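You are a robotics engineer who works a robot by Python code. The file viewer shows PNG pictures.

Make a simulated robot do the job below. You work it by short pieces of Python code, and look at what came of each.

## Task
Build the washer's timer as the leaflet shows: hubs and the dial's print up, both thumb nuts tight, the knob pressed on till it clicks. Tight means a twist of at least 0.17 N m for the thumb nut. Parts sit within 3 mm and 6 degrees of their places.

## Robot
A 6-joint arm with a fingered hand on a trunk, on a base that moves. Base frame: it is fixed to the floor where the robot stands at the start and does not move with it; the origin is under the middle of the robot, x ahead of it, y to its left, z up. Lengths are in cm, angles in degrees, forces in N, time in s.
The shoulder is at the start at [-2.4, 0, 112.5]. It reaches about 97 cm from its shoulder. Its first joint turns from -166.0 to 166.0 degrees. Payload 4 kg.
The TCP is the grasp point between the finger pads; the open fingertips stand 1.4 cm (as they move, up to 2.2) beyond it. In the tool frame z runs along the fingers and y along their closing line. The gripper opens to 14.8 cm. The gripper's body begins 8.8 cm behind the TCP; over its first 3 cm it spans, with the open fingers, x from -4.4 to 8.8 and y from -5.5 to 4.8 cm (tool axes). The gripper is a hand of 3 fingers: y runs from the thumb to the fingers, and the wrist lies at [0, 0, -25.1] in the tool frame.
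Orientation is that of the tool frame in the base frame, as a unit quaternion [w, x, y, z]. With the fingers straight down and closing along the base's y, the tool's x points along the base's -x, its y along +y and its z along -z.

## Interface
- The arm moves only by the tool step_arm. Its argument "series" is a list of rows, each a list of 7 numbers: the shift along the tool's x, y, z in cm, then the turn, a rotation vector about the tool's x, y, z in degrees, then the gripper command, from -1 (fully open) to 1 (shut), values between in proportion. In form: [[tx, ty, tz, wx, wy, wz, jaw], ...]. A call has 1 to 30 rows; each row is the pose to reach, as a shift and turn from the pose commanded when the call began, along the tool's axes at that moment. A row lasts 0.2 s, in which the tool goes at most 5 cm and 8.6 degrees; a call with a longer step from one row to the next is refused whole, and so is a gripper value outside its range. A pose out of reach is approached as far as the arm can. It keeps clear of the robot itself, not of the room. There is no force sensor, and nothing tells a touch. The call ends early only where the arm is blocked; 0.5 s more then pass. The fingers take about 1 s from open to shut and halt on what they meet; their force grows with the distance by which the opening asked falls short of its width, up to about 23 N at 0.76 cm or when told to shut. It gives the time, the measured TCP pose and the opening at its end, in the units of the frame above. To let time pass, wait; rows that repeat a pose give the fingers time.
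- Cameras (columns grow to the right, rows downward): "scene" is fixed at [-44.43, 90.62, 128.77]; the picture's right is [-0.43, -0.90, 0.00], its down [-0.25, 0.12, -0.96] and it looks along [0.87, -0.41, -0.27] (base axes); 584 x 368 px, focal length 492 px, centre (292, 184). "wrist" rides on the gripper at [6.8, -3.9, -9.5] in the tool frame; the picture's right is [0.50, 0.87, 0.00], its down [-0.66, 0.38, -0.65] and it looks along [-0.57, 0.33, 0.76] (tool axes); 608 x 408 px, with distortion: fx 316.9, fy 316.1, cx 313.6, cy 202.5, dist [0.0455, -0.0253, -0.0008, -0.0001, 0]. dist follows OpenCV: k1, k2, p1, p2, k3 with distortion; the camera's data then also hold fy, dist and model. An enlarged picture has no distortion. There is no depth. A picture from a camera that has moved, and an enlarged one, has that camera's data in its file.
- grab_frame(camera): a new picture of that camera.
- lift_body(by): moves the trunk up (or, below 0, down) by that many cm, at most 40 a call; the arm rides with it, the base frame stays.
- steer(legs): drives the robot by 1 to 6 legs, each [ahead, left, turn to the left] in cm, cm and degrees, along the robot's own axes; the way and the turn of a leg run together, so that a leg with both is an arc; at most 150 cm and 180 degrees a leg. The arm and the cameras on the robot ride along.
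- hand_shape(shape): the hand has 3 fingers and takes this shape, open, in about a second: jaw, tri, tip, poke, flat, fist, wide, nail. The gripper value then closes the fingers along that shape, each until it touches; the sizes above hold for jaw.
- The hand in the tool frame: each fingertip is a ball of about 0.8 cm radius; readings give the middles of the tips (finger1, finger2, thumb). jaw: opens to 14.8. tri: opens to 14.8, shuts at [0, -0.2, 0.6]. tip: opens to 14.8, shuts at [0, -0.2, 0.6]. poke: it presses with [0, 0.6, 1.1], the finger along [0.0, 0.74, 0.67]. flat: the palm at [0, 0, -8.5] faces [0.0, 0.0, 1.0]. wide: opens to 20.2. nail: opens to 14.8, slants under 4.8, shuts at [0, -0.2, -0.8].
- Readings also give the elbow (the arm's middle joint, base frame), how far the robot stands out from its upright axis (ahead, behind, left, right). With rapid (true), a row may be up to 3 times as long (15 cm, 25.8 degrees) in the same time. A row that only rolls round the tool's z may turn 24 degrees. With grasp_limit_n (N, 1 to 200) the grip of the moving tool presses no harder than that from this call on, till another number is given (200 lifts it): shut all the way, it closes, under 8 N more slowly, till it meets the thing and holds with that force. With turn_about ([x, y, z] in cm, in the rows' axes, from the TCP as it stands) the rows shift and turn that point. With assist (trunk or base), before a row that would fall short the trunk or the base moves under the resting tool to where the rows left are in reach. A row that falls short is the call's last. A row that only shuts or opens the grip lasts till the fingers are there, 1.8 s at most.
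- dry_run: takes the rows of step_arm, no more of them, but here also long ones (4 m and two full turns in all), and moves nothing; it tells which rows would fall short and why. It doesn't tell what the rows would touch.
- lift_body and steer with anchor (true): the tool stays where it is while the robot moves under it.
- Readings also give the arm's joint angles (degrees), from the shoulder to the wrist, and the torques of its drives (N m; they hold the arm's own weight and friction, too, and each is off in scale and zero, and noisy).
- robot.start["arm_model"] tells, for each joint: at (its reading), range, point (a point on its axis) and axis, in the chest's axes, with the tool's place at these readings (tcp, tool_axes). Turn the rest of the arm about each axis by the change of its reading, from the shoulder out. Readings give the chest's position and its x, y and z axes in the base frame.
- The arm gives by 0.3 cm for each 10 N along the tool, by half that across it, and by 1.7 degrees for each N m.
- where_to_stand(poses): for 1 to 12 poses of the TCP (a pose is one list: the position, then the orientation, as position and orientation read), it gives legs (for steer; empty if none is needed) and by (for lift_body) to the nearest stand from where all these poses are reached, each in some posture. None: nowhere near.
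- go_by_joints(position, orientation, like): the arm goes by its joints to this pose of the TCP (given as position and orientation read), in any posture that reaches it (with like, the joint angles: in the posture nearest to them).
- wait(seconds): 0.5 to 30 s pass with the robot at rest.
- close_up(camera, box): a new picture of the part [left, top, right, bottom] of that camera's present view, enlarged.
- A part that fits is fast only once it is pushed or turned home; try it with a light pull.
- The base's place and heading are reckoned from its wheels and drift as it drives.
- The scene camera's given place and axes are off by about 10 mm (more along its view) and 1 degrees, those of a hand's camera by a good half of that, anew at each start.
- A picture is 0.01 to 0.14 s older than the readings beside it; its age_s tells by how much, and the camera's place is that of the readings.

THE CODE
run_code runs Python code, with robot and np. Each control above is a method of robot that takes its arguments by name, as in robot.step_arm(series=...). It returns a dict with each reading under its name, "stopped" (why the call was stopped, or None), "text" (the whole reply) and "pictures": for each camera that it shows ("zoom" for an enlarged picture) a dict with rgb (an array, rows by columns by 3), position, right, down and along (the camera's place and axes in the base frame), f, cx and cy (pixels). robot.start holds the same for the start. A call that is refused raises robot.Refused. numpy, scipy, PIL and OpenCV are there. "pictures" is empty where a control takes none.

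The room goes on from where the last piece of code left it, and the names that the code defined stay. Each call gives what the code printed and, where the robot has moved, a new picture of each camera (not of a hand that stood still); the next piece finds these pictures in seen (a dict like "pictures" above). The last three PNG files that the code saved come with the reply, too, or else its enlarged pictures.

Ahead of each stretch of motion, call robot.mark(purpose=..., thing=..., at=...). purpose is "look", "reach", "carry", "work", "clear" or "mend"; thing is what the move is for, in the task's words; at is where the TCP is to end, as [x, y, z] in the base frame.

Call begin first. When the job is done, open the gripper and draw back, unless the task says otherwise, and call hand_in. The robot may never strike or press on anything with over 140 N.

Request:
begin()

```text
The code runs in /workdir/runs/start0.
time_s: 0.0
position: [34.56, 0.51, 121.33]
orientation: [0.0, 0.0, 1.0, 0.0]
gripper_width: 14.78
shape: jaw
fingertips: [[7.16, 4.13, 0.61], [-7.09, 4.14, 0.66], [-0.07, -8.26, 0.6]]
joint angles: [-0.9, -9.7, 0.0, 104.5, -0.1, 77.6, -89.0]
joint torques: [-0.27, -10.01, -0.79, -6.35, 0.12, 0.07, -0.09]
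elbow: [-0.05, -0.18, 149.94]
trunk travel left (down, up): [-27.5, 4.2]
robot x, y, heading: [-0.03, -0.13, 0.1]
stands out: [42.8, 27.8, 34.1, 26.0]
chest position: [-5.46, -0.05, 112.9]
chest axes: [[0.9912, 0.0, -0.1322], [0.0, 1.0, 0.0], [0.1322, 0.0, 0.9912]]
at 0 s; pictures: scene, wrist
```

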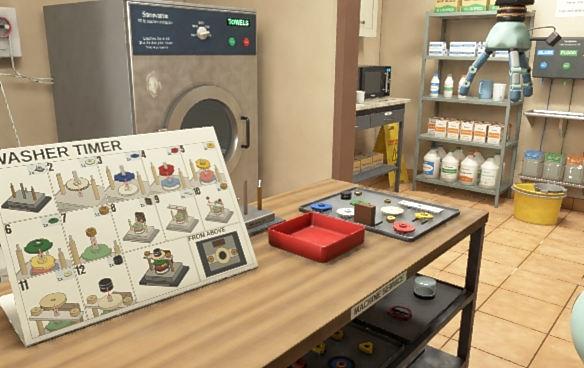

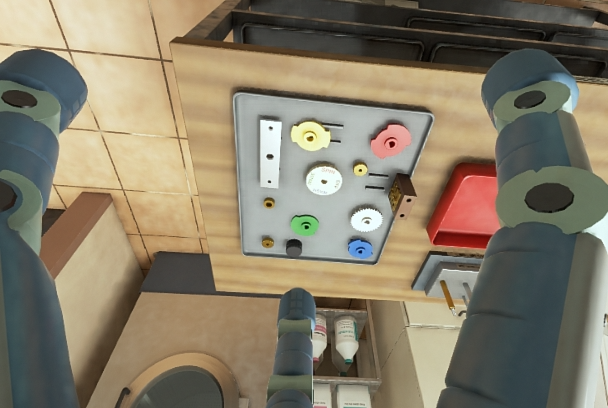

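```python
from PIL import Image
print(robot.start.keys())
print(robot.start['arm_model'])
for k,v in robot.start['pictures'].items():
    print(k,{a:b for a,b in v.items() if a!='rgb'})
def cu(cam,box,name):
    r=robot.close_up(camera=cam,box=box)
    p=r['pictures']['zoom']
    Image.fromarray(p['rgb']).save(name)
    return p
p=cu('scene',[0,120,270,350],'a.png')
print(p['rgb'].shape,{a:b for a,b in p.items() if a!='rgb'})
p=cu('scene',[0,140,125,230],'b.png')
p=cu('scene',[110,135,235,225],'c.png')
```

```text
dict_keys(['stopped', 'text', 'time_s', 'position', 'orientation', 'gripper_width', 'shape', 'fingertips', 'joint angles', 'joint torques', 'elbow', 'trunk travel left (down, up)', 'robot x, y, heading', 'stands out', 'chest position', 'chest axes', 'pictures', 'arm_model'])
{'at': [-0.94, -9.71, 0.0, 104.48, -0.13, 77.61, -89.04], 'range': [[-164.0, 164.0], [-84.0, 118.0], [0.0, 0.0], [2.0, 147.0], [-164.0, 164.0], [-115.0, 115.0], [-172.0, 172.0]], 'point': [[3.0, 0.0, -16.75], [3.0, 0.0, 0.0], [1.11, -0.03, 11.07], [0.44, -0.04, 37.55], [11.77, 0.14, 40.41], [35.19, 0.53, 38.46], [36.12, 0.53, 31.52]], 'axis': [[0.0, 0.0, -1.0], [-0.0164, 0.9999, 0.0], [0.0, 0.0, 0.0], [-0.0164, 0.9999, 0.0], [0.9964, 0.0164, -0.0832], [-0.0166, 0.9999, -0.0023], [0.1326, -0.0001, -0.9912]], 'slides': [False, False, False, False, False, False, False], 'tcp': [38.51, 0.53, 13.61], 'tool_axes': [[-0.9912, -0.0001, -0.1326], [-0.0001, 1.0, -0.0001], [0.1326, -0.0001, -0.9912]]}
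scene {'position': array([-44.43,  90.62, 128.77]), 'right': array([-0.4289, -0.9033,  0.    ]), 'down': array([-0.2467,  0.1171, -0.962 ]), 'along': array([ 0.869 , -0.4126, -0.2731]), 'f': 491.8, 'cx': 292.0, 'cy': 184.0, 'age_s': 0.042}
wrist {'position': array([ 27.8 ,  -3.51, 130.81]), 'right': array([-4.991e-01,  8.665e-01,  5.000e-04]), 'down': array([0.6552, 0.377 , 0.6546]), 'along': array([ 0.5671,  0.327 , -0.756 ]), 'f': 316.9, 'cx': 313.6, 'cy': 202.5, 'fy': 316.1, 'dist': array([ 0.0455, -0.0253, -0.0008, -0.0001,  0.    ]), 'model': 'radial', 'age_s': 0.035}
(368, 584, 3) {'position': array([-44.43,  90.62, 128.77]), 'right': array([-0.4289, -0.9033,  0.    ]), 'down': array([-0.2467,  0.1171, -0.962 ]), 'along': array([ 0.869 , -0.4126, -0.2731]), 'f': 786.9, 'cx': 467.2, 'cy': 102.4, 'age_s': 0.042}
at 0 s; pictures: a.png, b.png, c.png
```

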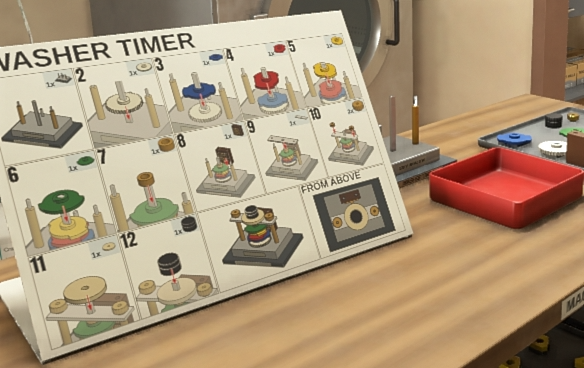

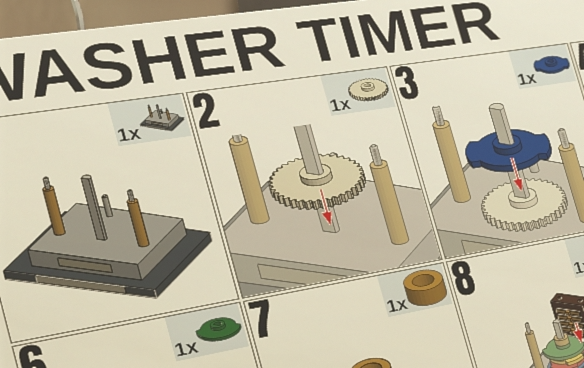

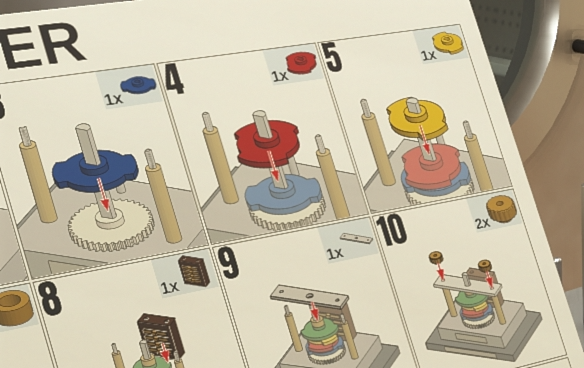

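```python
def cu(cam,box,name,s=2):
    r=robot.close_up(camera=cam,box=box)
    p=r['pictures']['zoom']
    im=Image.fromarray(p['rgb'])
    im.resize((im.width*s,im.height*s),Image.BICUBIC).save(name)
    return p
p=cu('scene',[0,208,115,282],'a.png')
p=cu('scene',[105,188,235,265],'b.png')
p=cu('scene',[10,255,140,335],'c.png')
```

```text
at 0 s; pictures: a.png, b.png, c.png
```

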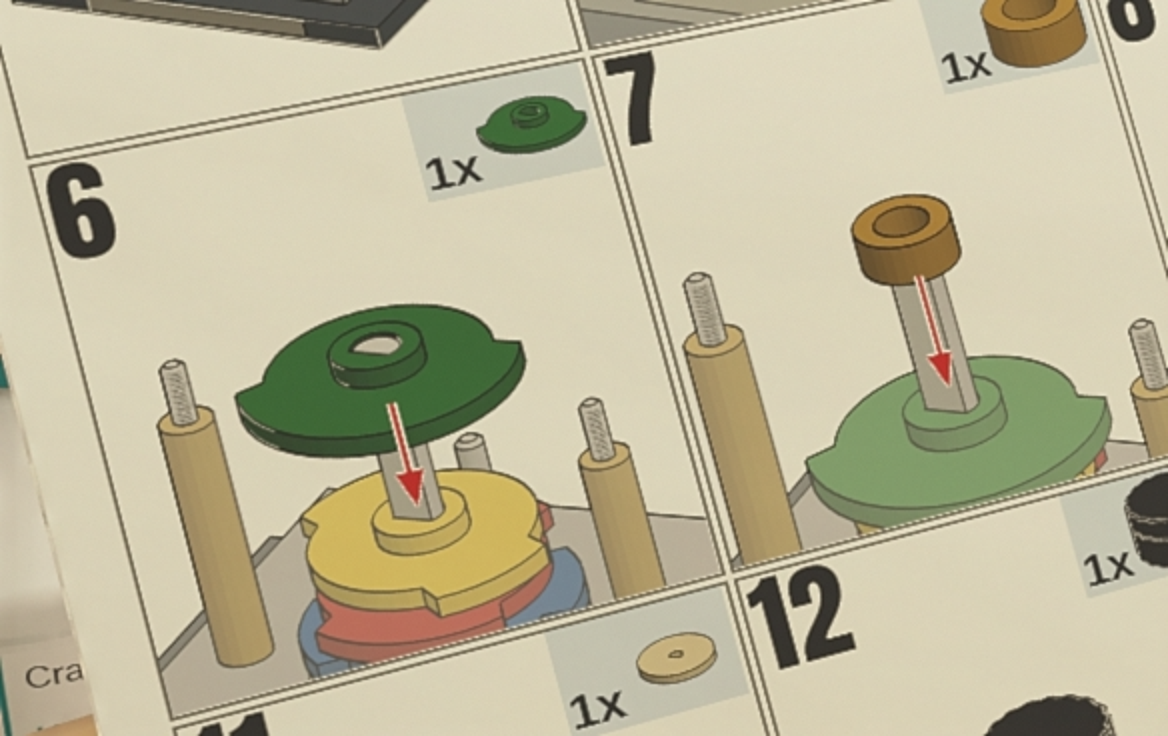

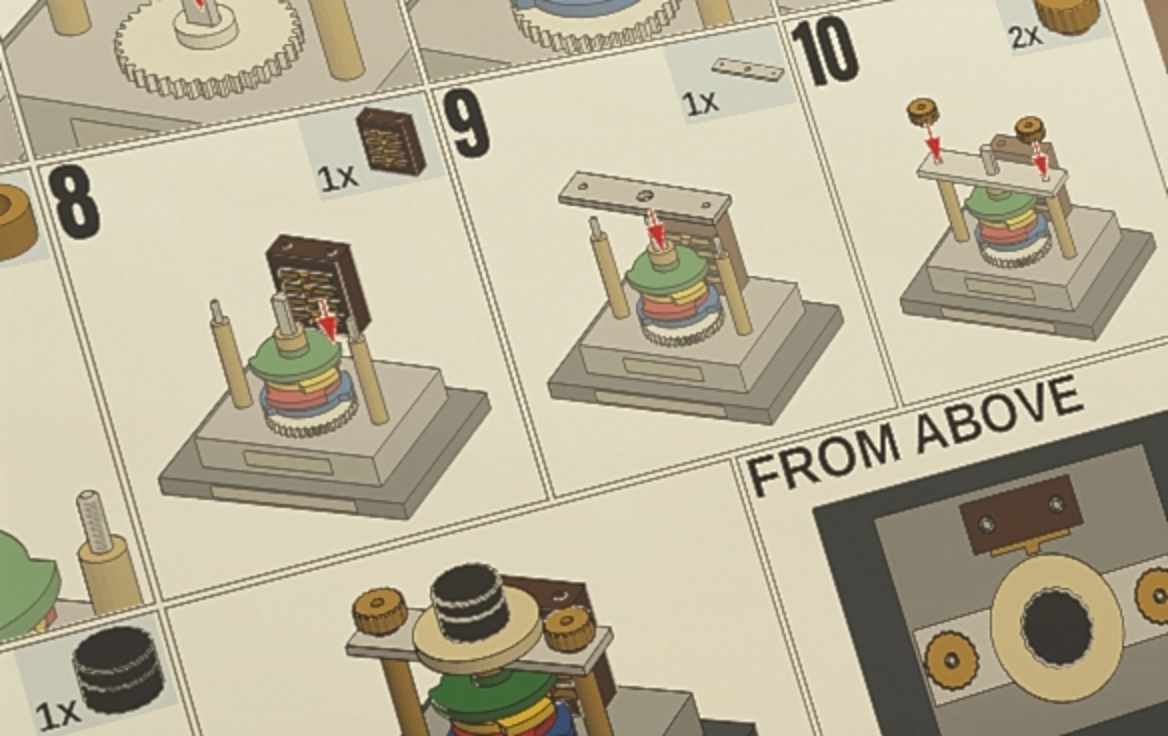

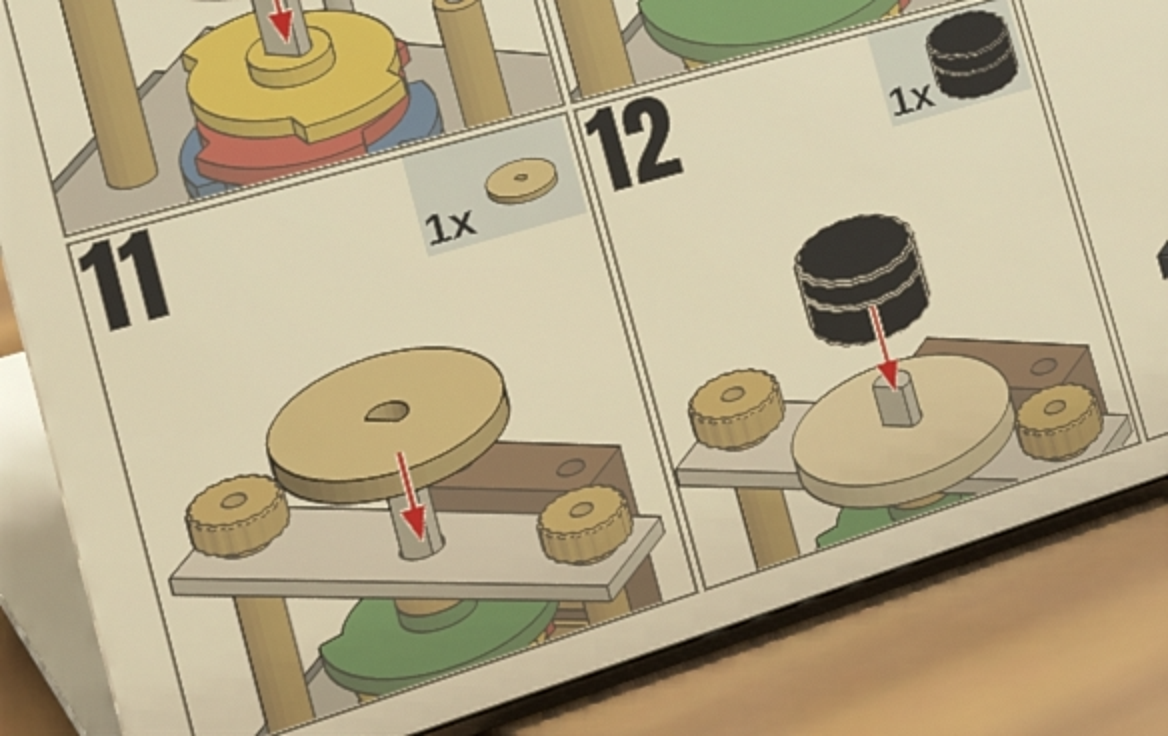

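```python
p=cu('scene',[125,235,222,296],'a.png')
p=cu('scene',[175,225,272,286],'b.png')
p=cu('wrist',[215,80,450,275],'c.png')
```

```text
at 0 s; pictures: a.png, b.png, c.png
```

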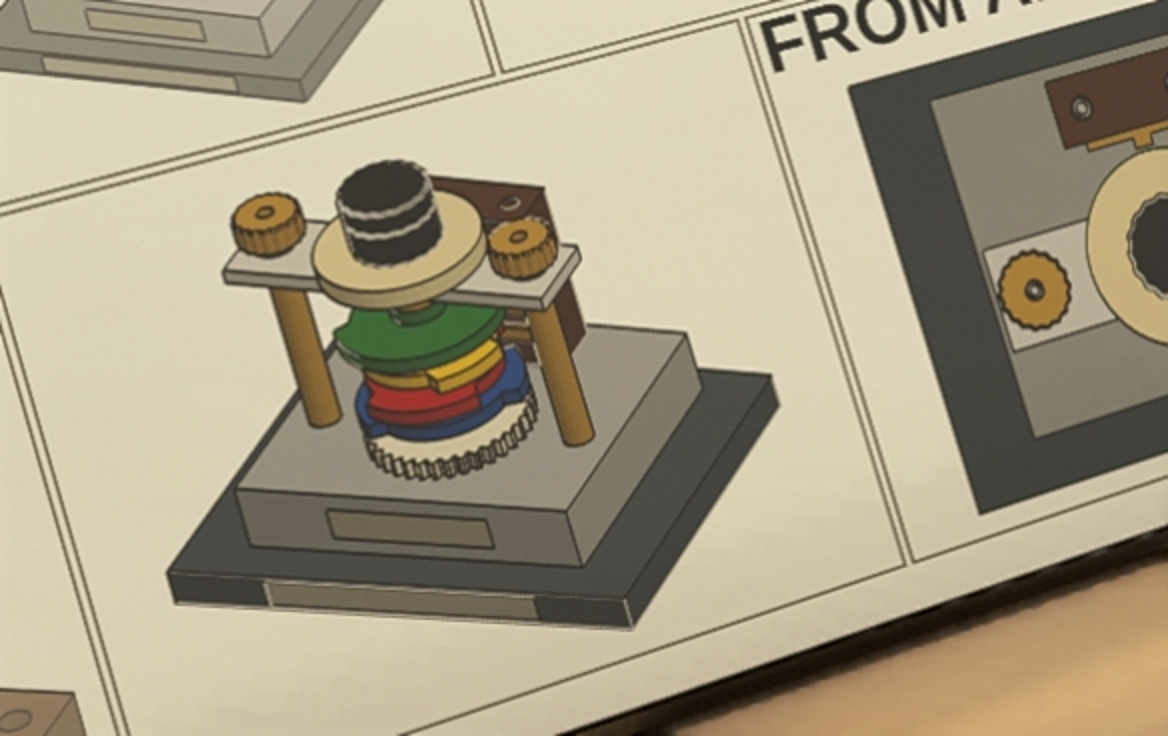

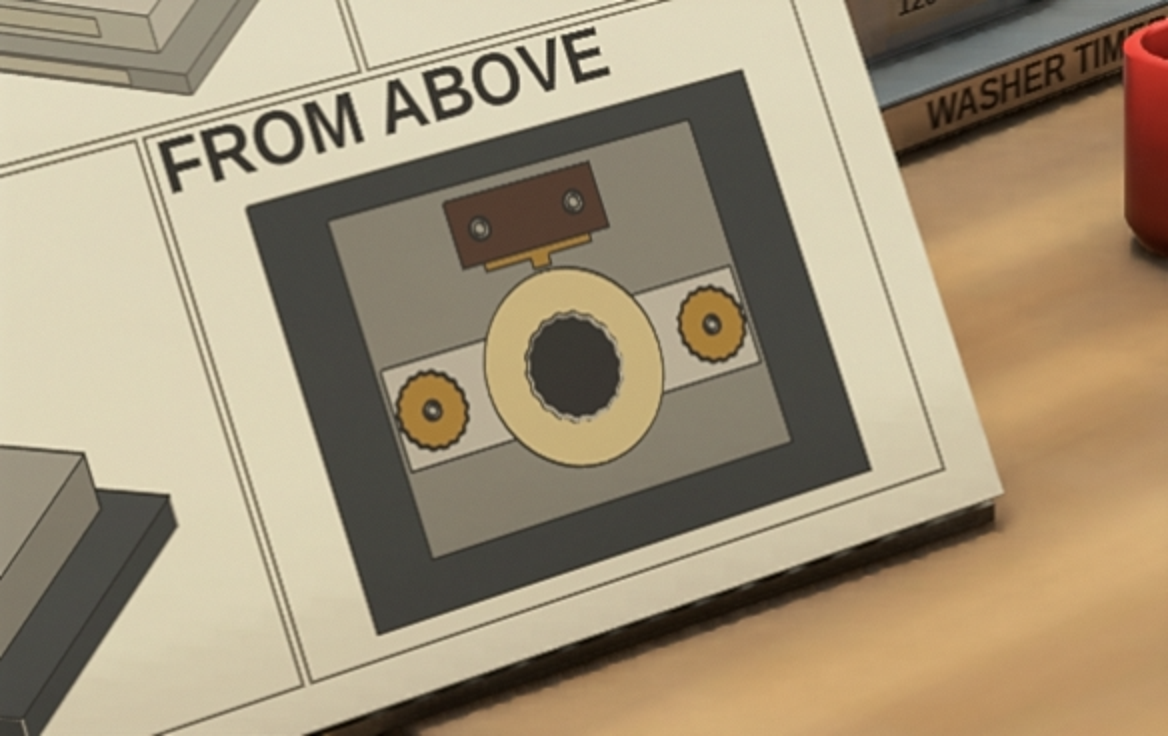

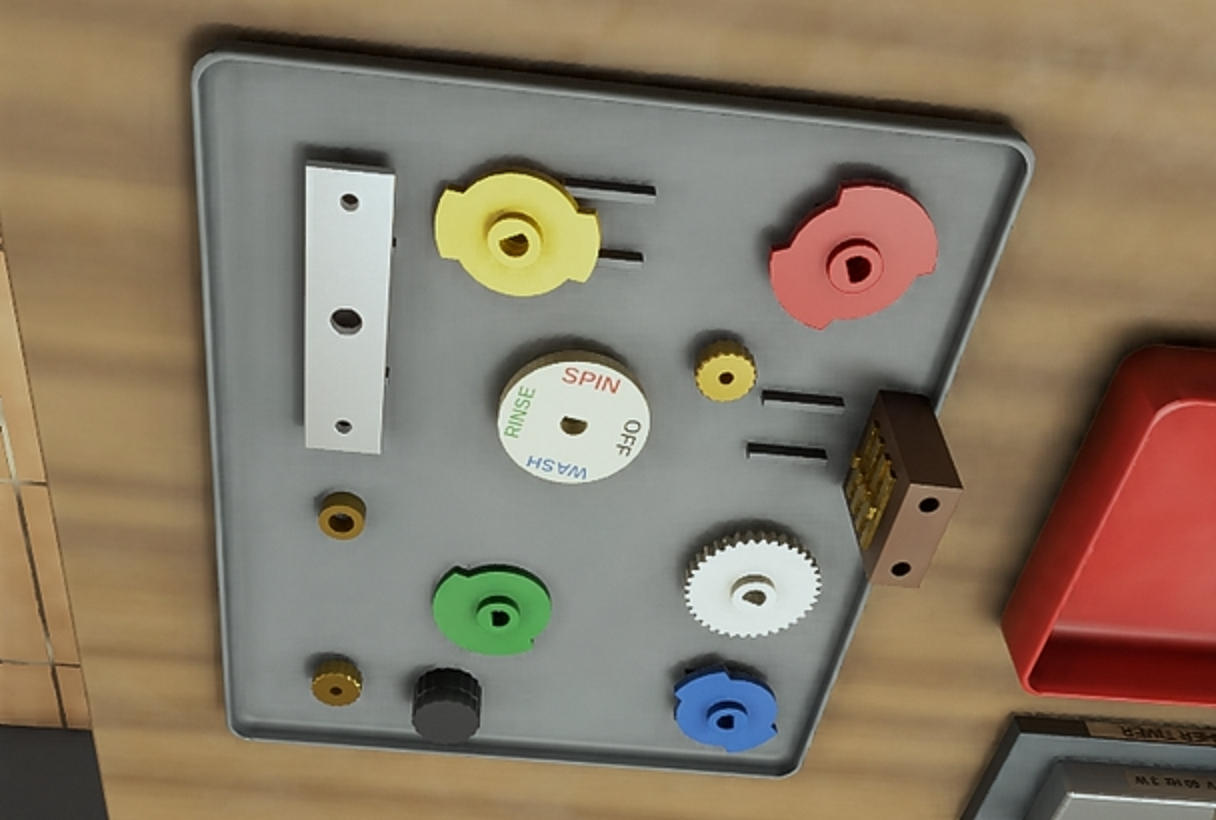

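```python
p=cu('scene',[295,180,465,250],'a.png')
p=cu('scene',[215,170,315,245],'b.png')
p=cu('wrist',[400,235,510,325],'c.png')
```

```text
at 0 s; pictures: a.png, b.png, c.png
```

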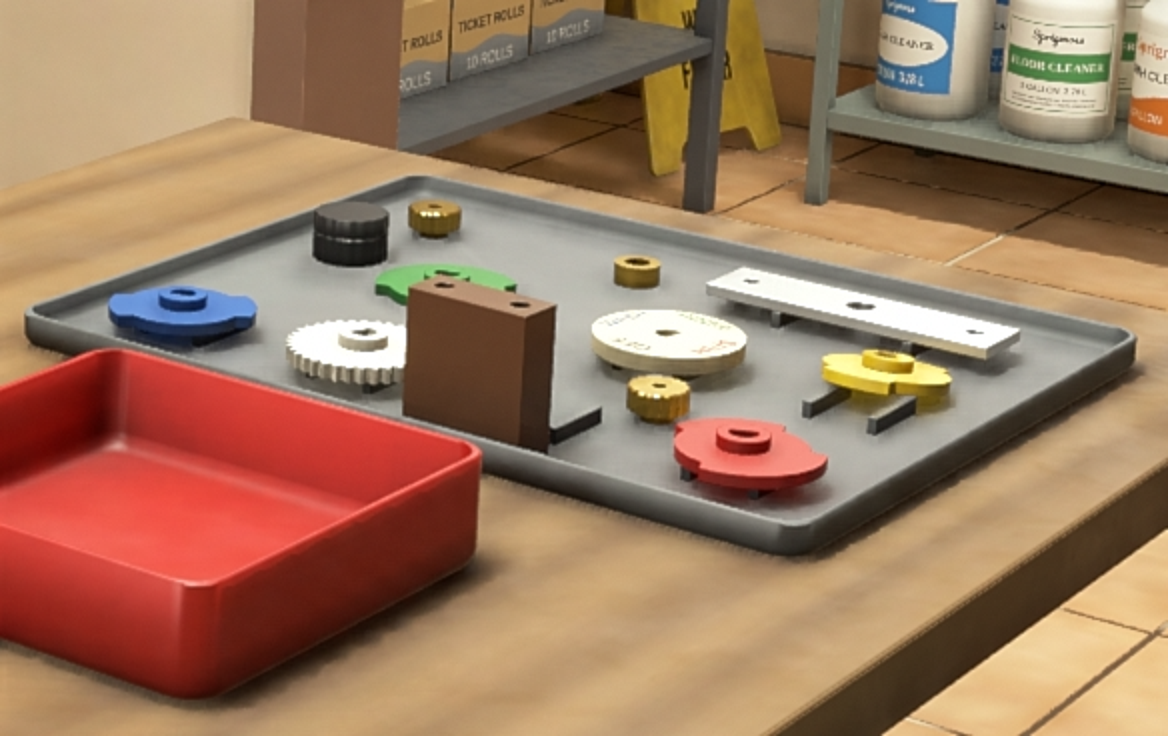

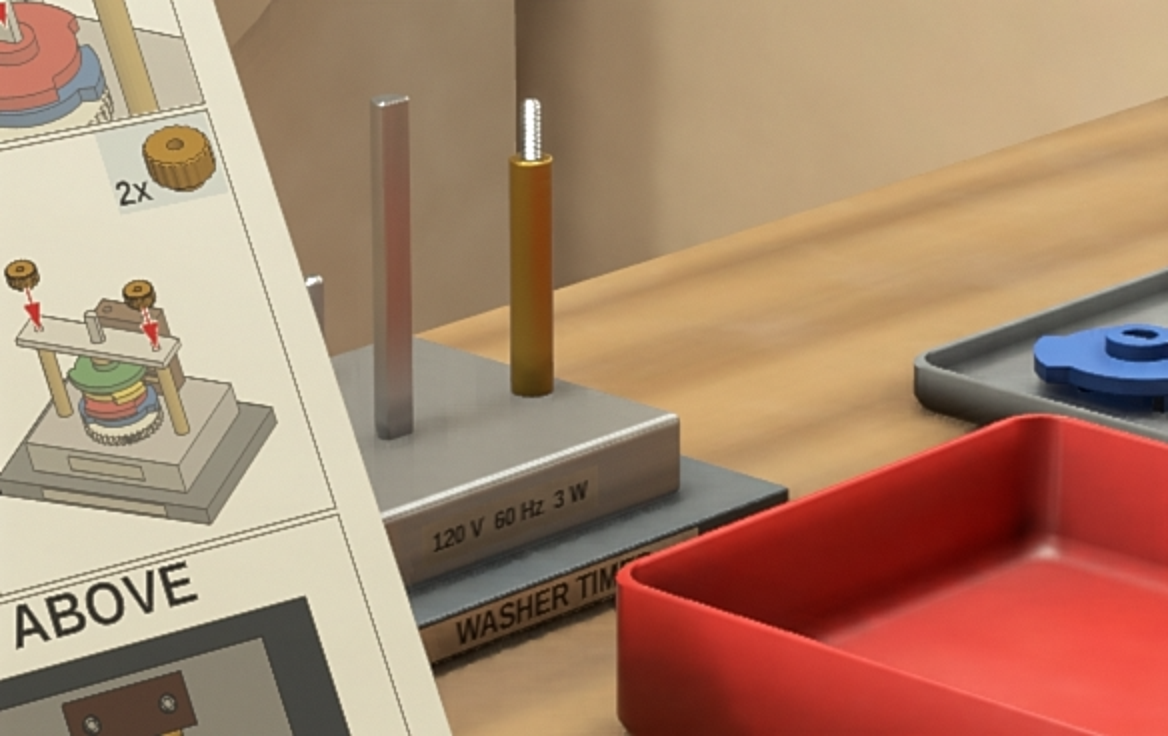

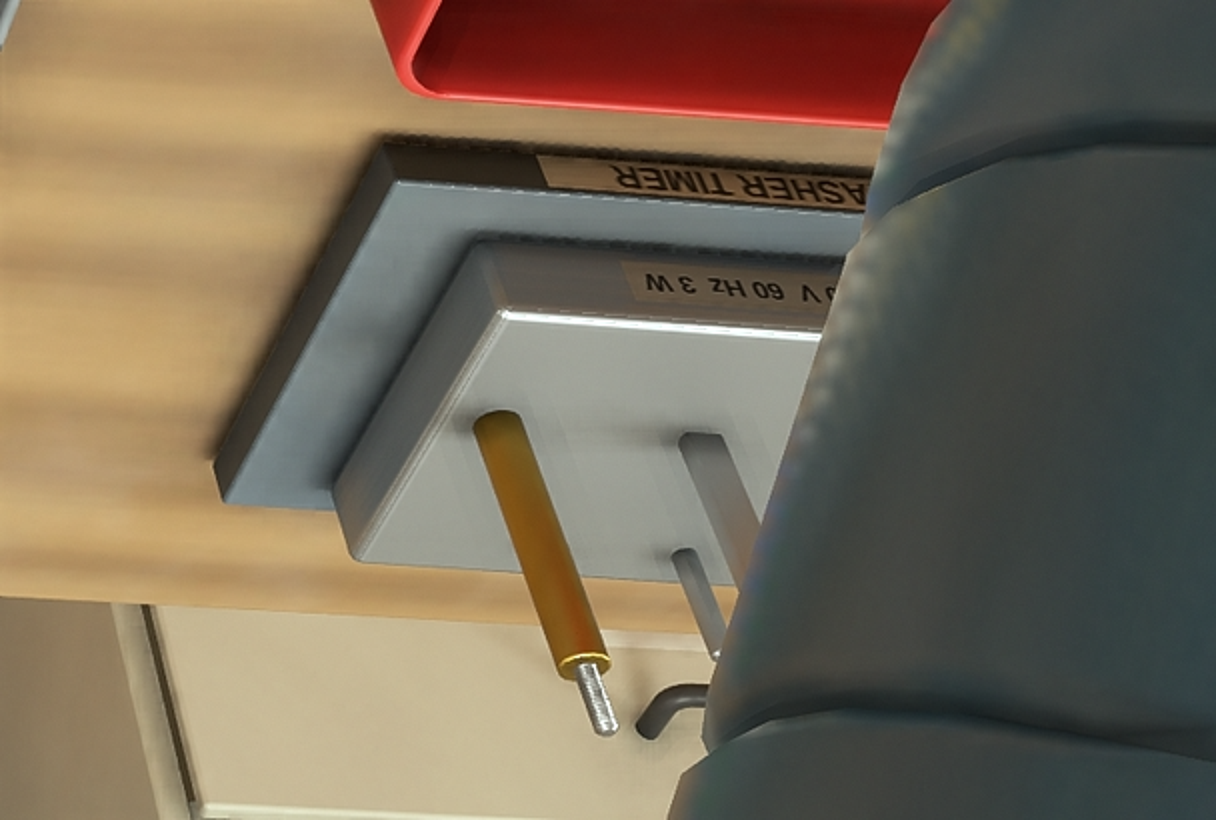

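```python
import cv2, pickle
from scipy.spatial.transform import Rotation as Rot
from scipy.optimize import least_squares
np.set_printoptions(precision=3,suppress=True,linewidth=150)
P={}
def cu(cam,box,name,s=2,key=None):
    r=robot.close_up(camera=cam,box=box)
    p=dict(r['pictures']['zoom'])
    im=Image.fromarray(p['rgb'])
    if name: im.resize((im.width*s,im.height*s),Image.BICUBIC).save(name)
    p['s']=s
    p['tcp']=r.get('position'); p['q']=r.get('orientation')
    if key: P[key]=p
    return p
def ray(p,u,v,s=None):
    s=p.get('s',1) if s is None else s
    u=u/s; v=v/s   # continuous pixel coords (edge-based)
    x=(u-p['cx'])/p['f']; y=(v-p['cy'])/p.get('fy',p['f'])
    if 'dist' in p and p['dist'] is not None and np.any(p['dist']):
        pt=cv2.undistortPoints(np.array([[[x,y]]],float),np.eye(3),np.array(p['dist'],float))[0,0]
        x,y=pt
    d=p['right']*x+p['down']*y+p['along']
    return np.array(p['position'],float),d/np.linalg.norm(d)
def proj(p,X,s=None):
    s=p.get('s',1) if s is None else s
    X=np.atleast_2d(X)-p['position']
    M=np.linalg.inv(np.array([p['right'],p['down'],p['along']]).T)
    c=X@M.T
    x=c[:,0]/c[:,2]; y=c[:,1]/c[:,2]
    if 'dist' in p and p['dist'] is not None and np.any(p['dist']):
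        k1,k2,p1,p2,k3=p['dist']; r2=x*x+y*y
        rad=1+k1*r2+k2*r2*r2+k3*r2**3
        x,y=x*rad+2*p1*x*y+p2*(r2+2*x*x), y*rad+p1*(r2+2*y*y)+2*p2*x*y
    return np.c_[x*p['f']+p['cx'],y*p.get('fy',p['f'])+p['cy']]*s
def onz(p,u,v,z,s=None):
    o,d=ray(p,u,v,s); return o+d*(z-o[2])/d[2]
def tri(rays):
    A=np.zeros((3,3));b=np.zeros(3)
    for o,d in rays:
        M=np.eye(3)-np.outer(d,d);A+=M;b+=M@o
    X=np.linalg.solve(A,b)
    return X,[np.linalg.norm(np.cross(X-o,d)) for o,d in rays]
s1=cu('scene',[295,180,465,250],None,key='s_tray')
s2=cu('scene',[215,170,315,245],None,key='s_base')
w1=cu('wrist',[215,80,450,275],None,key='w_tray0')
w2=cu('wrist',[400,235,510,325],None,key='w_base0')
print({a:b for a,b in w1.items() if a!='rgb'})
pairs={'red':((743,433),(857,268)),'blue':((183,292),(727,721)),'gear':((363,331),(753,596)),'dial':((667,333),(573,425)),'yellow':((886,354),(514,243)),'green':((447,273),(499,618)),
'nut1':((659,384),(726,378)),'nut2':((434,205),(336,691)),'spacer':((637,260),(341,522)),'knob':((351,210),(445,720)),'plate':((861,305),(346,320)),'plateh1':((975,331),(349,201)),'plateh2':((751,281),(343,427)),'blk1':((520,304),(929,504)),'blk2':((444,285),(901,569))}
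for k,(a,b) in pairs.items():
    print(k,*tri([ray(s1,*a),ray(w1,*b)]))
for k,(a,b) in {'post top':((531,100),(607,731)),'post sh':((531,158),(585,666)),'corner':((679,415),(503,313)),'corner2':((788,490),(398,180))}.items():
    print(k,*tri([ray(s2,*a),ray(w2,*b)]))
```

```text
{'position': array([ 27.8 ,  -3.51, 130.81]), 'right': array([-0.499,  0.867,  0.001]), 'down': array([0.655, 0.377, 0.655]), 'along': array([ 0.567,  0.327, -0.756]), 'f': 667.3, 'cx': 264.8, 'cy': 256.7, 'age_s': 0.035, 's': 2, 'tcp': None, 'q': None}
red [43.688 19.59  87.584] [np.float64(0.12045380335187429), np.float64(0.12045380335189769)]
blue [66.17  29.638 87.886] [np.float64(0.5713303645028424), np.float64(0.5713303645028447)]
gear [58.828 25.857 87.834] [np.float64(0.42417030658158955), np.float64(0.42417030658158444)]
dial [55.287 14.351 87.033] [np.float64(0.3017216190517158), np.float64(0.30172161905172057)]
yellow [49.504  8.341 86.912] [np.float64(0.04338109909587051), np.float64(0.0433810990958568)]
green [66.547 17.13  86.763] [np.float64(0.5241724184313532), np.float64(0.524172418431352)]
nut1 [50.245 18.391 87.168] [np.float64(0.23974386748466592), np.float64(0.23974386748466336)]
nut2 [74.659 12.571 86.949] [np.float64(0.5896240075815652), np.float64(0.5896240075815654)]
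spacer [65.306  8.48  86.361] [np.float64(0.3809522114543772), np.float64(0.3809522114543799)]
knob [73.049 17.757 87.811] [np.float64(0.5551980911508503), np.float64(0.5551980911508325)]
plate [55.834  4.378 86.458] [np.float64(0.15357843186960482), np.float64(0.15357843186959108)]
plateh1 [51.294  2.414 86.39 ] [np.float64(0.018052171580571017), np.float64(0.01805217158056395)]
plateh2 [60.441  6.357 86.51 ] [np.float64(0.31778259934065706), np.float64(0.3177825993406378)]
blk1 [48.55  25.946 91.953] [np.float64(0.37825852116449454), np.float64(0.37825852116450676)]
blk2 [51.608 27.137 91.991] [np.float64(0.46047588048415916), np.float64(0.4604758804841576)]
post top [63.418 48.494 97.661] [np.float64(0.7592052081438541), np.float64(0.7592052081438786)]
post sh [63.406 48.529 96.145] [np.float64(0.7364554207659285), np.float64(0.7364554207659176)]
corner [60.444 45.868 89.782] [np.float64(0.6152196948641127), np.float64(0.6152196948641092)]
corner2 [59.959 43.105 87.472] [np.float64(0.5689518325779019), np.float64(0.5689518325778872)]
at 0 s; pictures: 015_zoom.png, 016_zoom.png, 017_zoom.png
```

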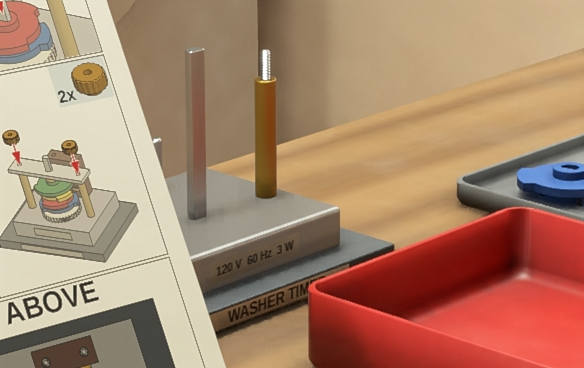

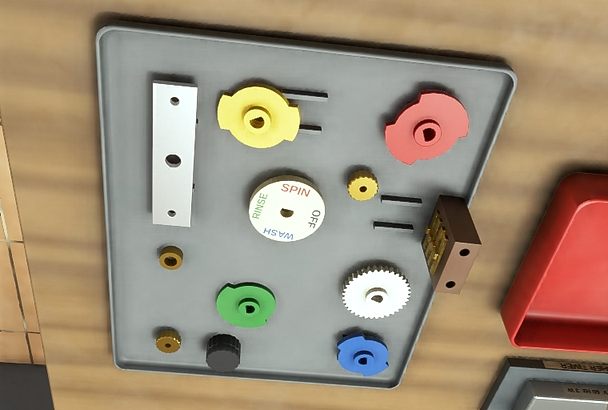

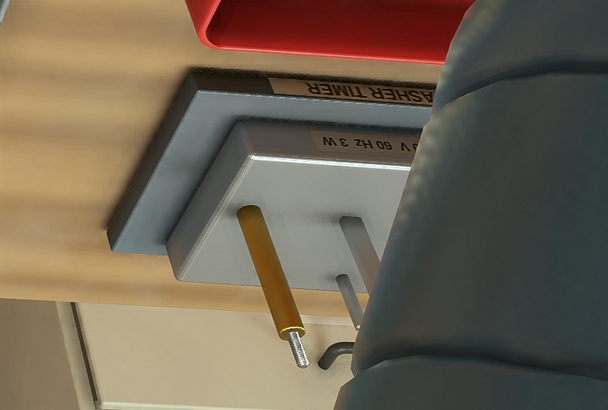

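```python
W0=robot.start['pictures']['wrist']; S0=robot.start['pictures']['scene']
for uv in [(171,42),(300,56),(480,77),(215,290),(400,297)]:
    print('w',uv,onz(W0,*uv,85.5))
for uv in [(489,213),(255,368),(330,181),(26,345),(258,267),(0,322)]:
    print('s',uv,onz(S0,*uv,85.5))
p=cu('scene',[440,0,584,110],'a.png')
p=cu('scene',[292,184,584,368],'b.png')
p=cu('wrist',[150,0,608,200],'c.png')
```

```text
w (171, 42) [ 47.083 -13.757  85.5  ]
w (300, 56) [40.132  1.513 85.5  ]
w (480, 77) [30.17  24.616 85.5  ]
w (215, 290) [98.715  9.304 85.5  ]
w (400, 297) [78.384 50.889 85.5  ]
s (489, 213) [ 45.127 -10.072  85.5  ]
s (255, 368) [10.867 70.057 85.5  ]
s (330, 181) [91.156 12.395 85.5  ]
s (26, 345) [30.643 99.031 85.5  ]
s (258, 267) [40.73 57.79 85.5 ]
s (0, 322) [ 39.588 103.097  85.5  ]
at 0 s; pictures: a.png, b.png, c.png
```

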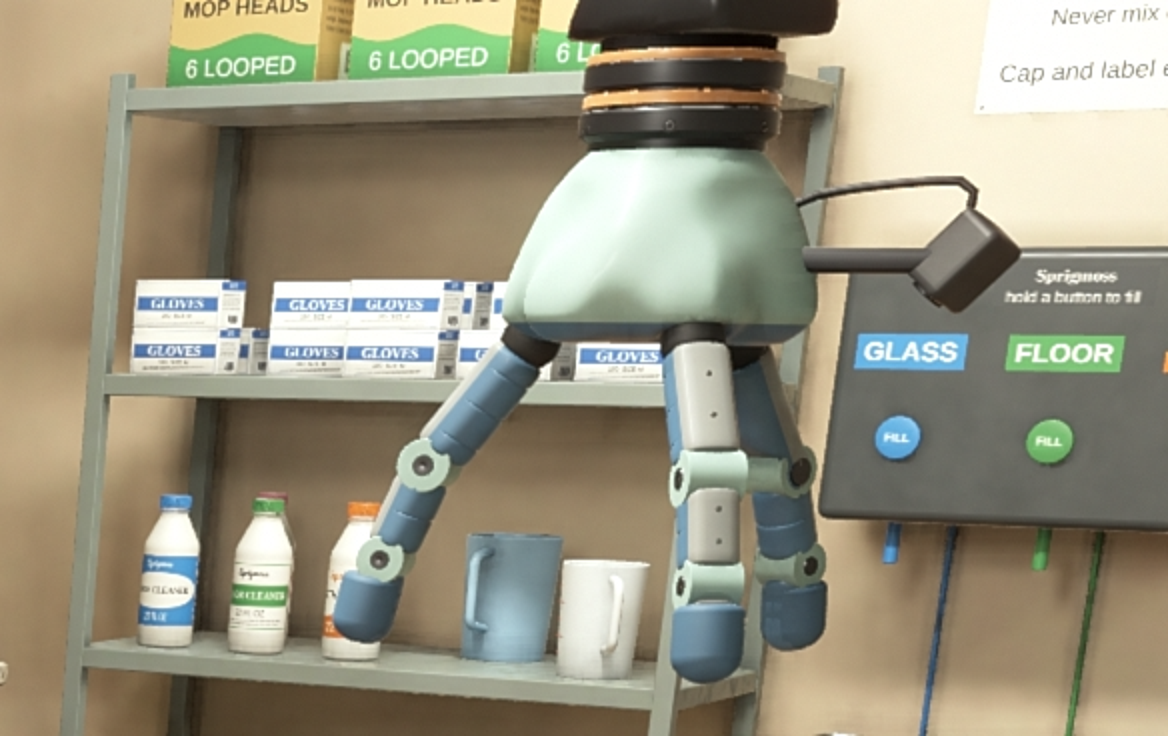

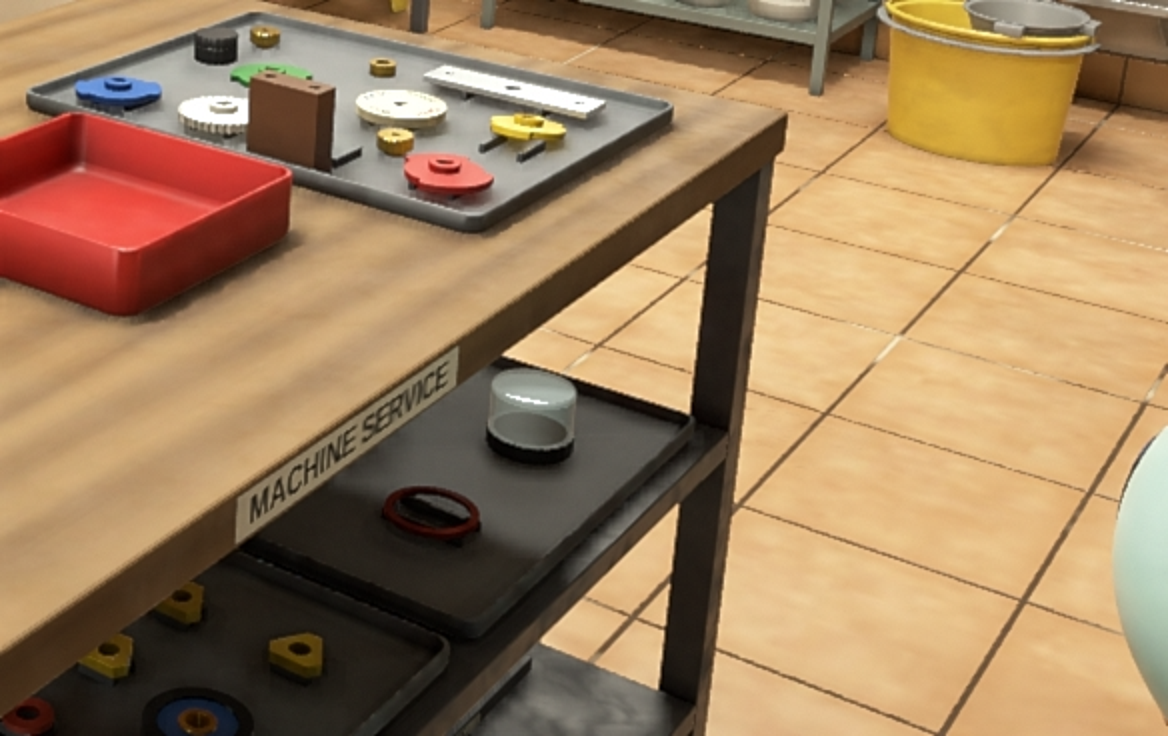

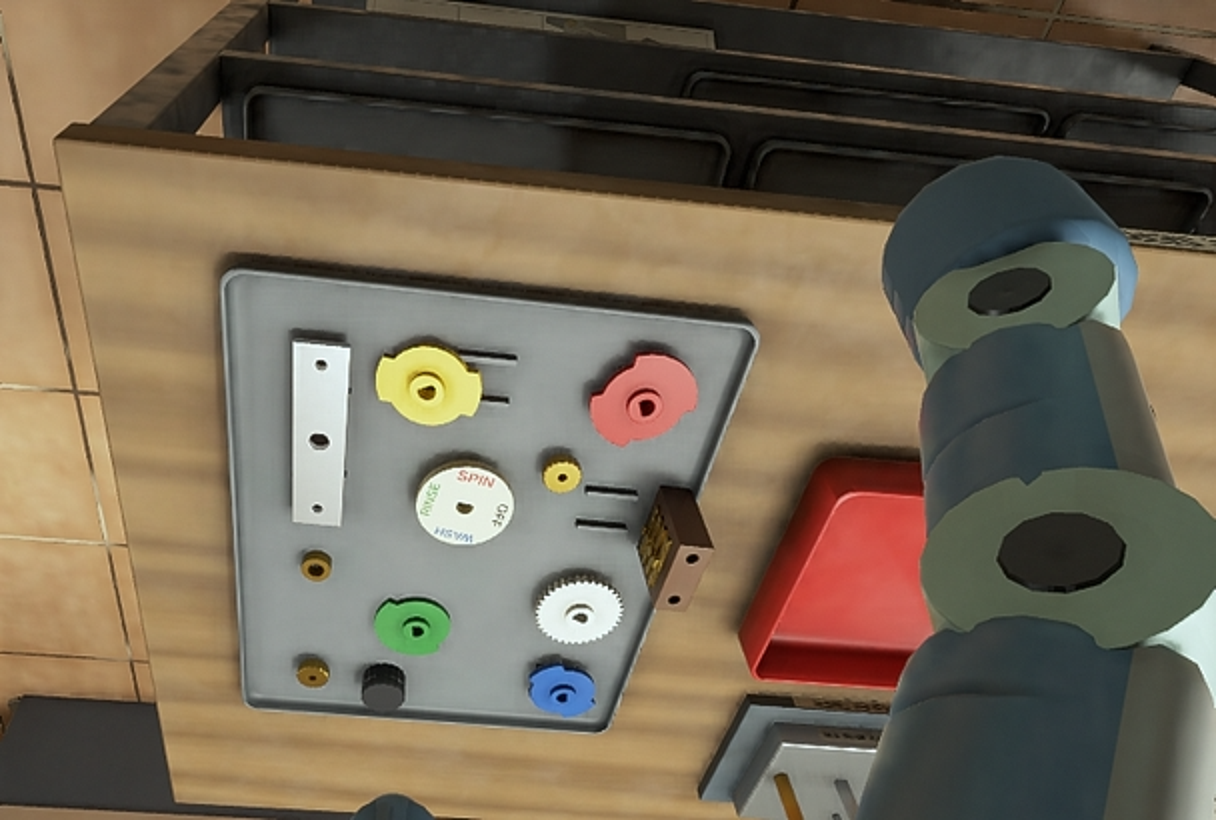

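```python
def Rdown(psi):
    # psi: heading (deg) of tool -x in the base frame (0 = start orientation)
    return Rot.from_euler('z',psi,degrees=True)*Rot.from_quat([0,1,0,0])
def q_of(R):
    x,y,z,w=R.as_quat(); return [w,x,y,z]
def R_of(q): return Rot.from_quat([q[1],q[2],q[3],q[0]])
q=q_of(Rdown(24))
poses=[[61.6,53,90.5]+q,[61.6,53,104]+q,[59.6,57.7,98]+q,[66,55,93]+q,[74.7,12.6,87]+q,[73,17.7,87]+q,[43.7,19.6,87]+q,[55.8,4.4,87]+q,[74.7,12.6,100]+q]
r=robot.where_to_stand(poses=poses); print(r['text'])
r=robot.where_to_stand(poses=poses[:4]); print(r['text'])
r=robot.where_to_stand(poses=poses[4:]); print(r['text'])
p=cu('wrist',[280,105,381,173],'a.png',key='w_y0')
p=cu('scene',[372,205,469,266],'b.png')
p=cu('wrist',[290,195,391,263],'c.png')
```

```text
legs: None
by: None
legs: [[112.5, 37.5, 0.0]]
by: 0.0
legs: [[60.0, -37.5, 0.0], [0.0, 0.0, 15.0]]
by: 0.0
at 0 s; pictures: scene, wrist, a.png, b.png, c.png
```

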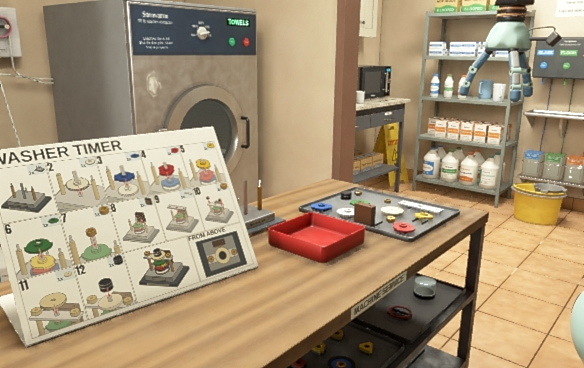

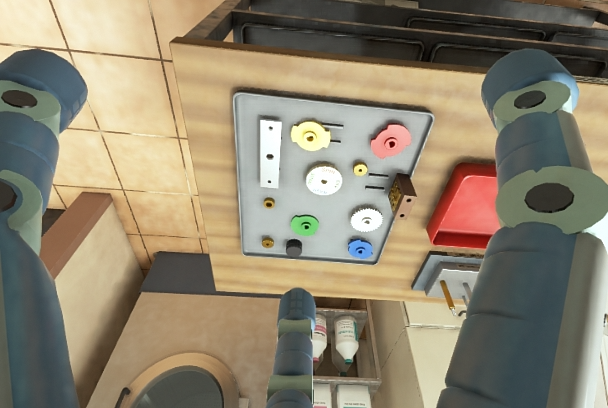

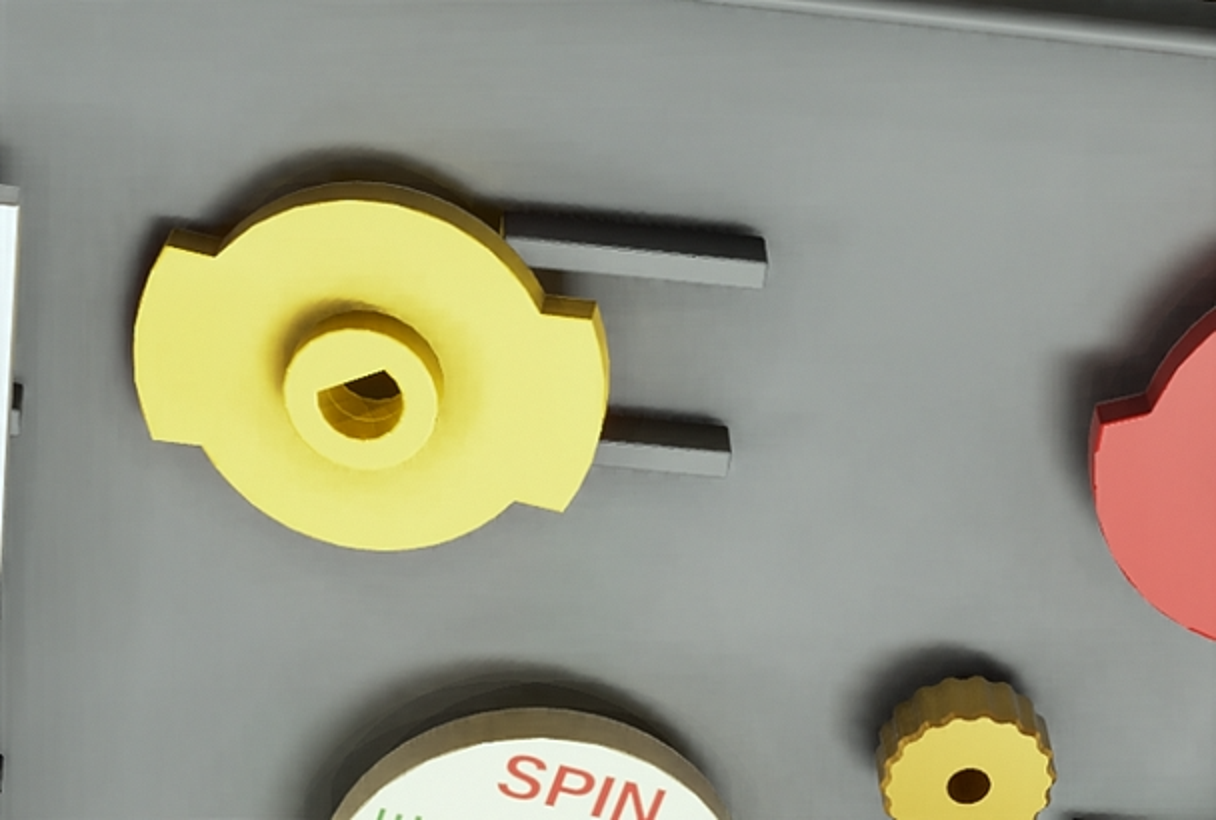

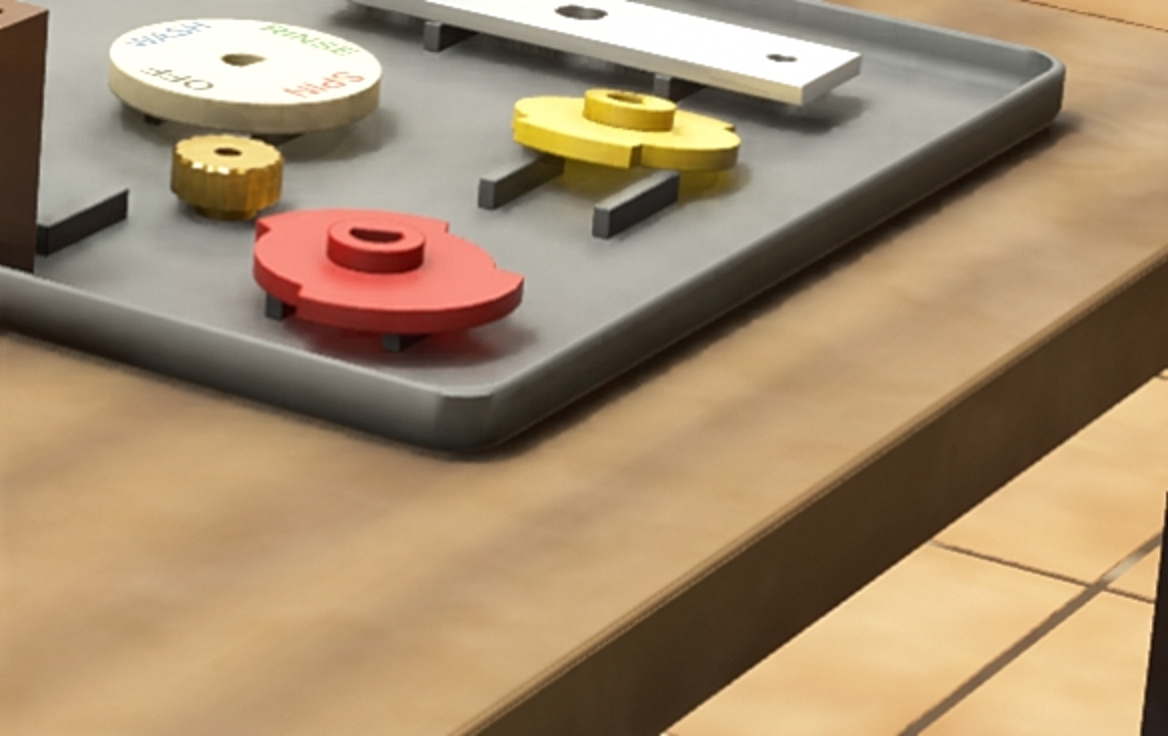

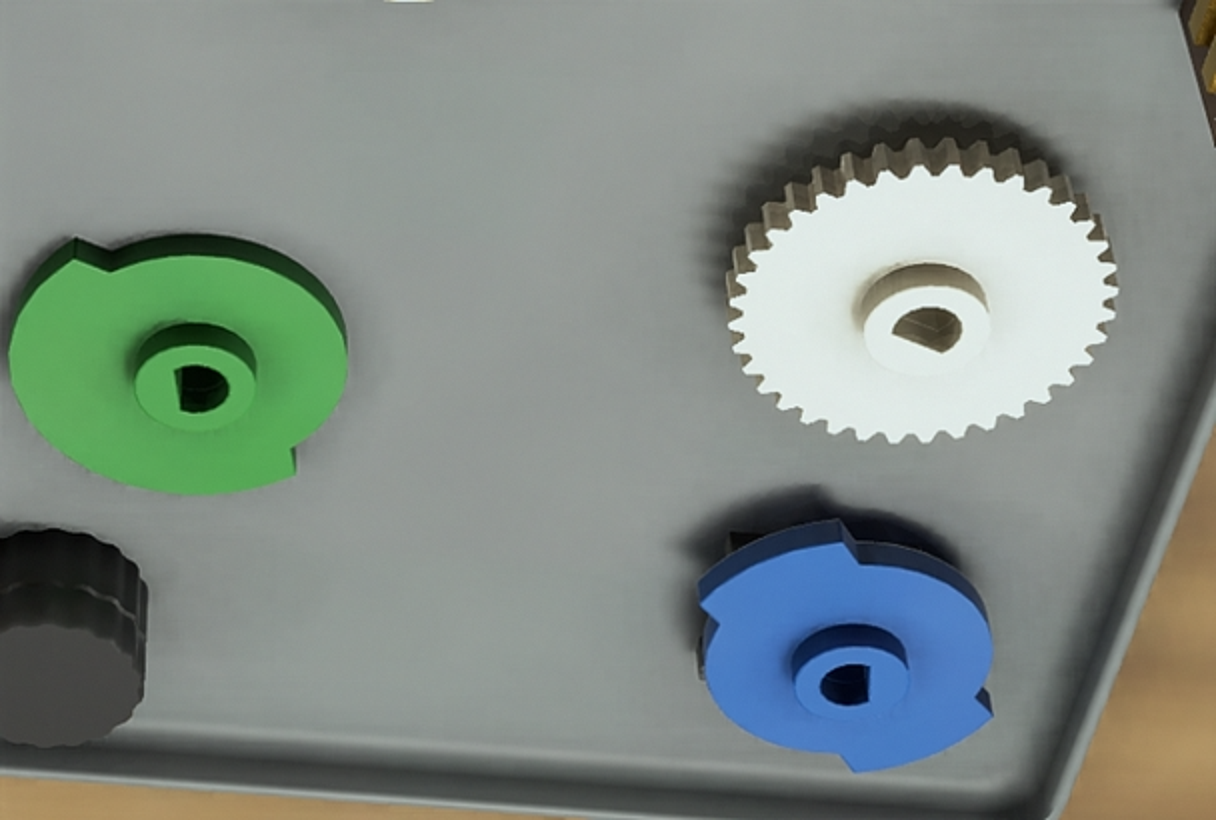

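```python
st=robot.start
cur_p=np.array(st['position']); cur_R=R_of(st['orientation'])
def row_to(p,R,p0,R0,jaw=-1):
    return list(R0.inv().apply(np.array(p)-p0))+list(np.degrees((R0.inv()*R).as_rotvec()))+[jaw]
for x,z in [(60,90),(66,90),(70,90),(74,90),(78,90),(82,90),(66,104),(70,104),(74,104)]:
    r=robot.dry_run(series=[row_to([x,0,z],Rdown(0),cur_p,cur_R)])
    print(x,z,r['text'])
```

```text
60 90 every row is in reach
fingertips at the last pose, as now bent (base frame): [[52.9, 4.1, 89.4], [67.1, 4.1, 89.4], [60.0, -8.2, 89.4]]
66 90 every row is in reach
fingertips at the last pose, as now bent (base frame): [[58.9, 4.1, 89.4], [73.1, 4.1, 89.4], [66.0, -8.2, 89.4]]
70 90 every row is in reach
fingertips at the last pose, as now bent (base frame): [[62.9, 4.1, 89.4], [77.1, 4.1, 89.4], [70.0, -8.2, 89.4]]
74 90 would fall short: row 1 (row 1: the arm is stretched; short by 5.4 cm and 0.0 degrees; no clear posture reaches the last pose from here; it does with the base 10.0 cm ahead and 0.0 to the left; it does with the tool turned by [0.0, -30.0, 0.0] degrees about the base axes; with assist the robot looks for a place from which the rows are in reach)
fingertips at the last pose, as now bent (base frame): [[66.9, 4.1, 89.4], [81.1, 4.1, 89.4], [74.0, -8.2, 89.4]]
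78 90 would fall short: row 1 (row 1: the arm is stretched; short by 10.4 cm and 0.0 degrees; no clear posture reaches the last pose from here; it does with the base 20.0 cm ahead and 0.0 to the left; with assist the robot looks for a place from which the rows are in reach)
fingertips at the last pose, as now bent (base frame): [[70.9, 4.1, 89.4], [85.1, 4.1, 89.4], [78.0, -8.2, 89.4]]
82 90 would fall short: row 1 (row 1: the arm is stretched; short by 15.3 cm and 0.0 degrees; no clear posture reaches the last pose from here; it does with the base 20.0 cm ahead and 0.0 to the left; with assist the robot looks for a place from which the rows are in reach)
fingertips at the last pose, as now bent (base frame): [[74.9, 4.1, 89.4], [89.1, 4.1, 89.4], [82.0, -8.2, 89.4]]
66 104 every row is in reach
fingertips at the last pose, as now bent (base frame): [[58.9, 4.1, 103.4], [73.1, 4.1, 103.4], [66.0, -8.2, 103.4]]
70 104 would fall short: row 1 (row 1: the arm is stretched; short by 2.3 cm and 0.0 degrees; no clear posture reaches the last pose from here; it does with the base 10.0 cm ahead and 0.0 to the left; it does with the tool turned by [21.0, -21.0, 0.0] degrees about the base axes; with assist the robot looks for a place from which the rows are in reach)
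fingertips at the last pose, as now bent (base frame): [[62.9, 4.1, 103.4], [77.1, 4.1, 103.4], [70.0, -8.2, 103.4]]
74 104 would fall short: row 1 (row 1: the arm is stretched; short by 7.2 cm and 0.0 degrees; no clear posture reaches the last pose from here; it does with the base 20.0 cm ahead and 0.0 to the left; it does with the tool turned by [0.0, -30.0, 0.0] degrees about the base axes; with assist the robot looks for a place from which the rows are in reach)
fingertips at the last pose, as now bent (base frame): [[66.9, 4.1, 103.4], [81.1, 4.1, 103.4], [74.0, -8.2, 103.4]]
at 0 s; pictures: scene, wrist
```

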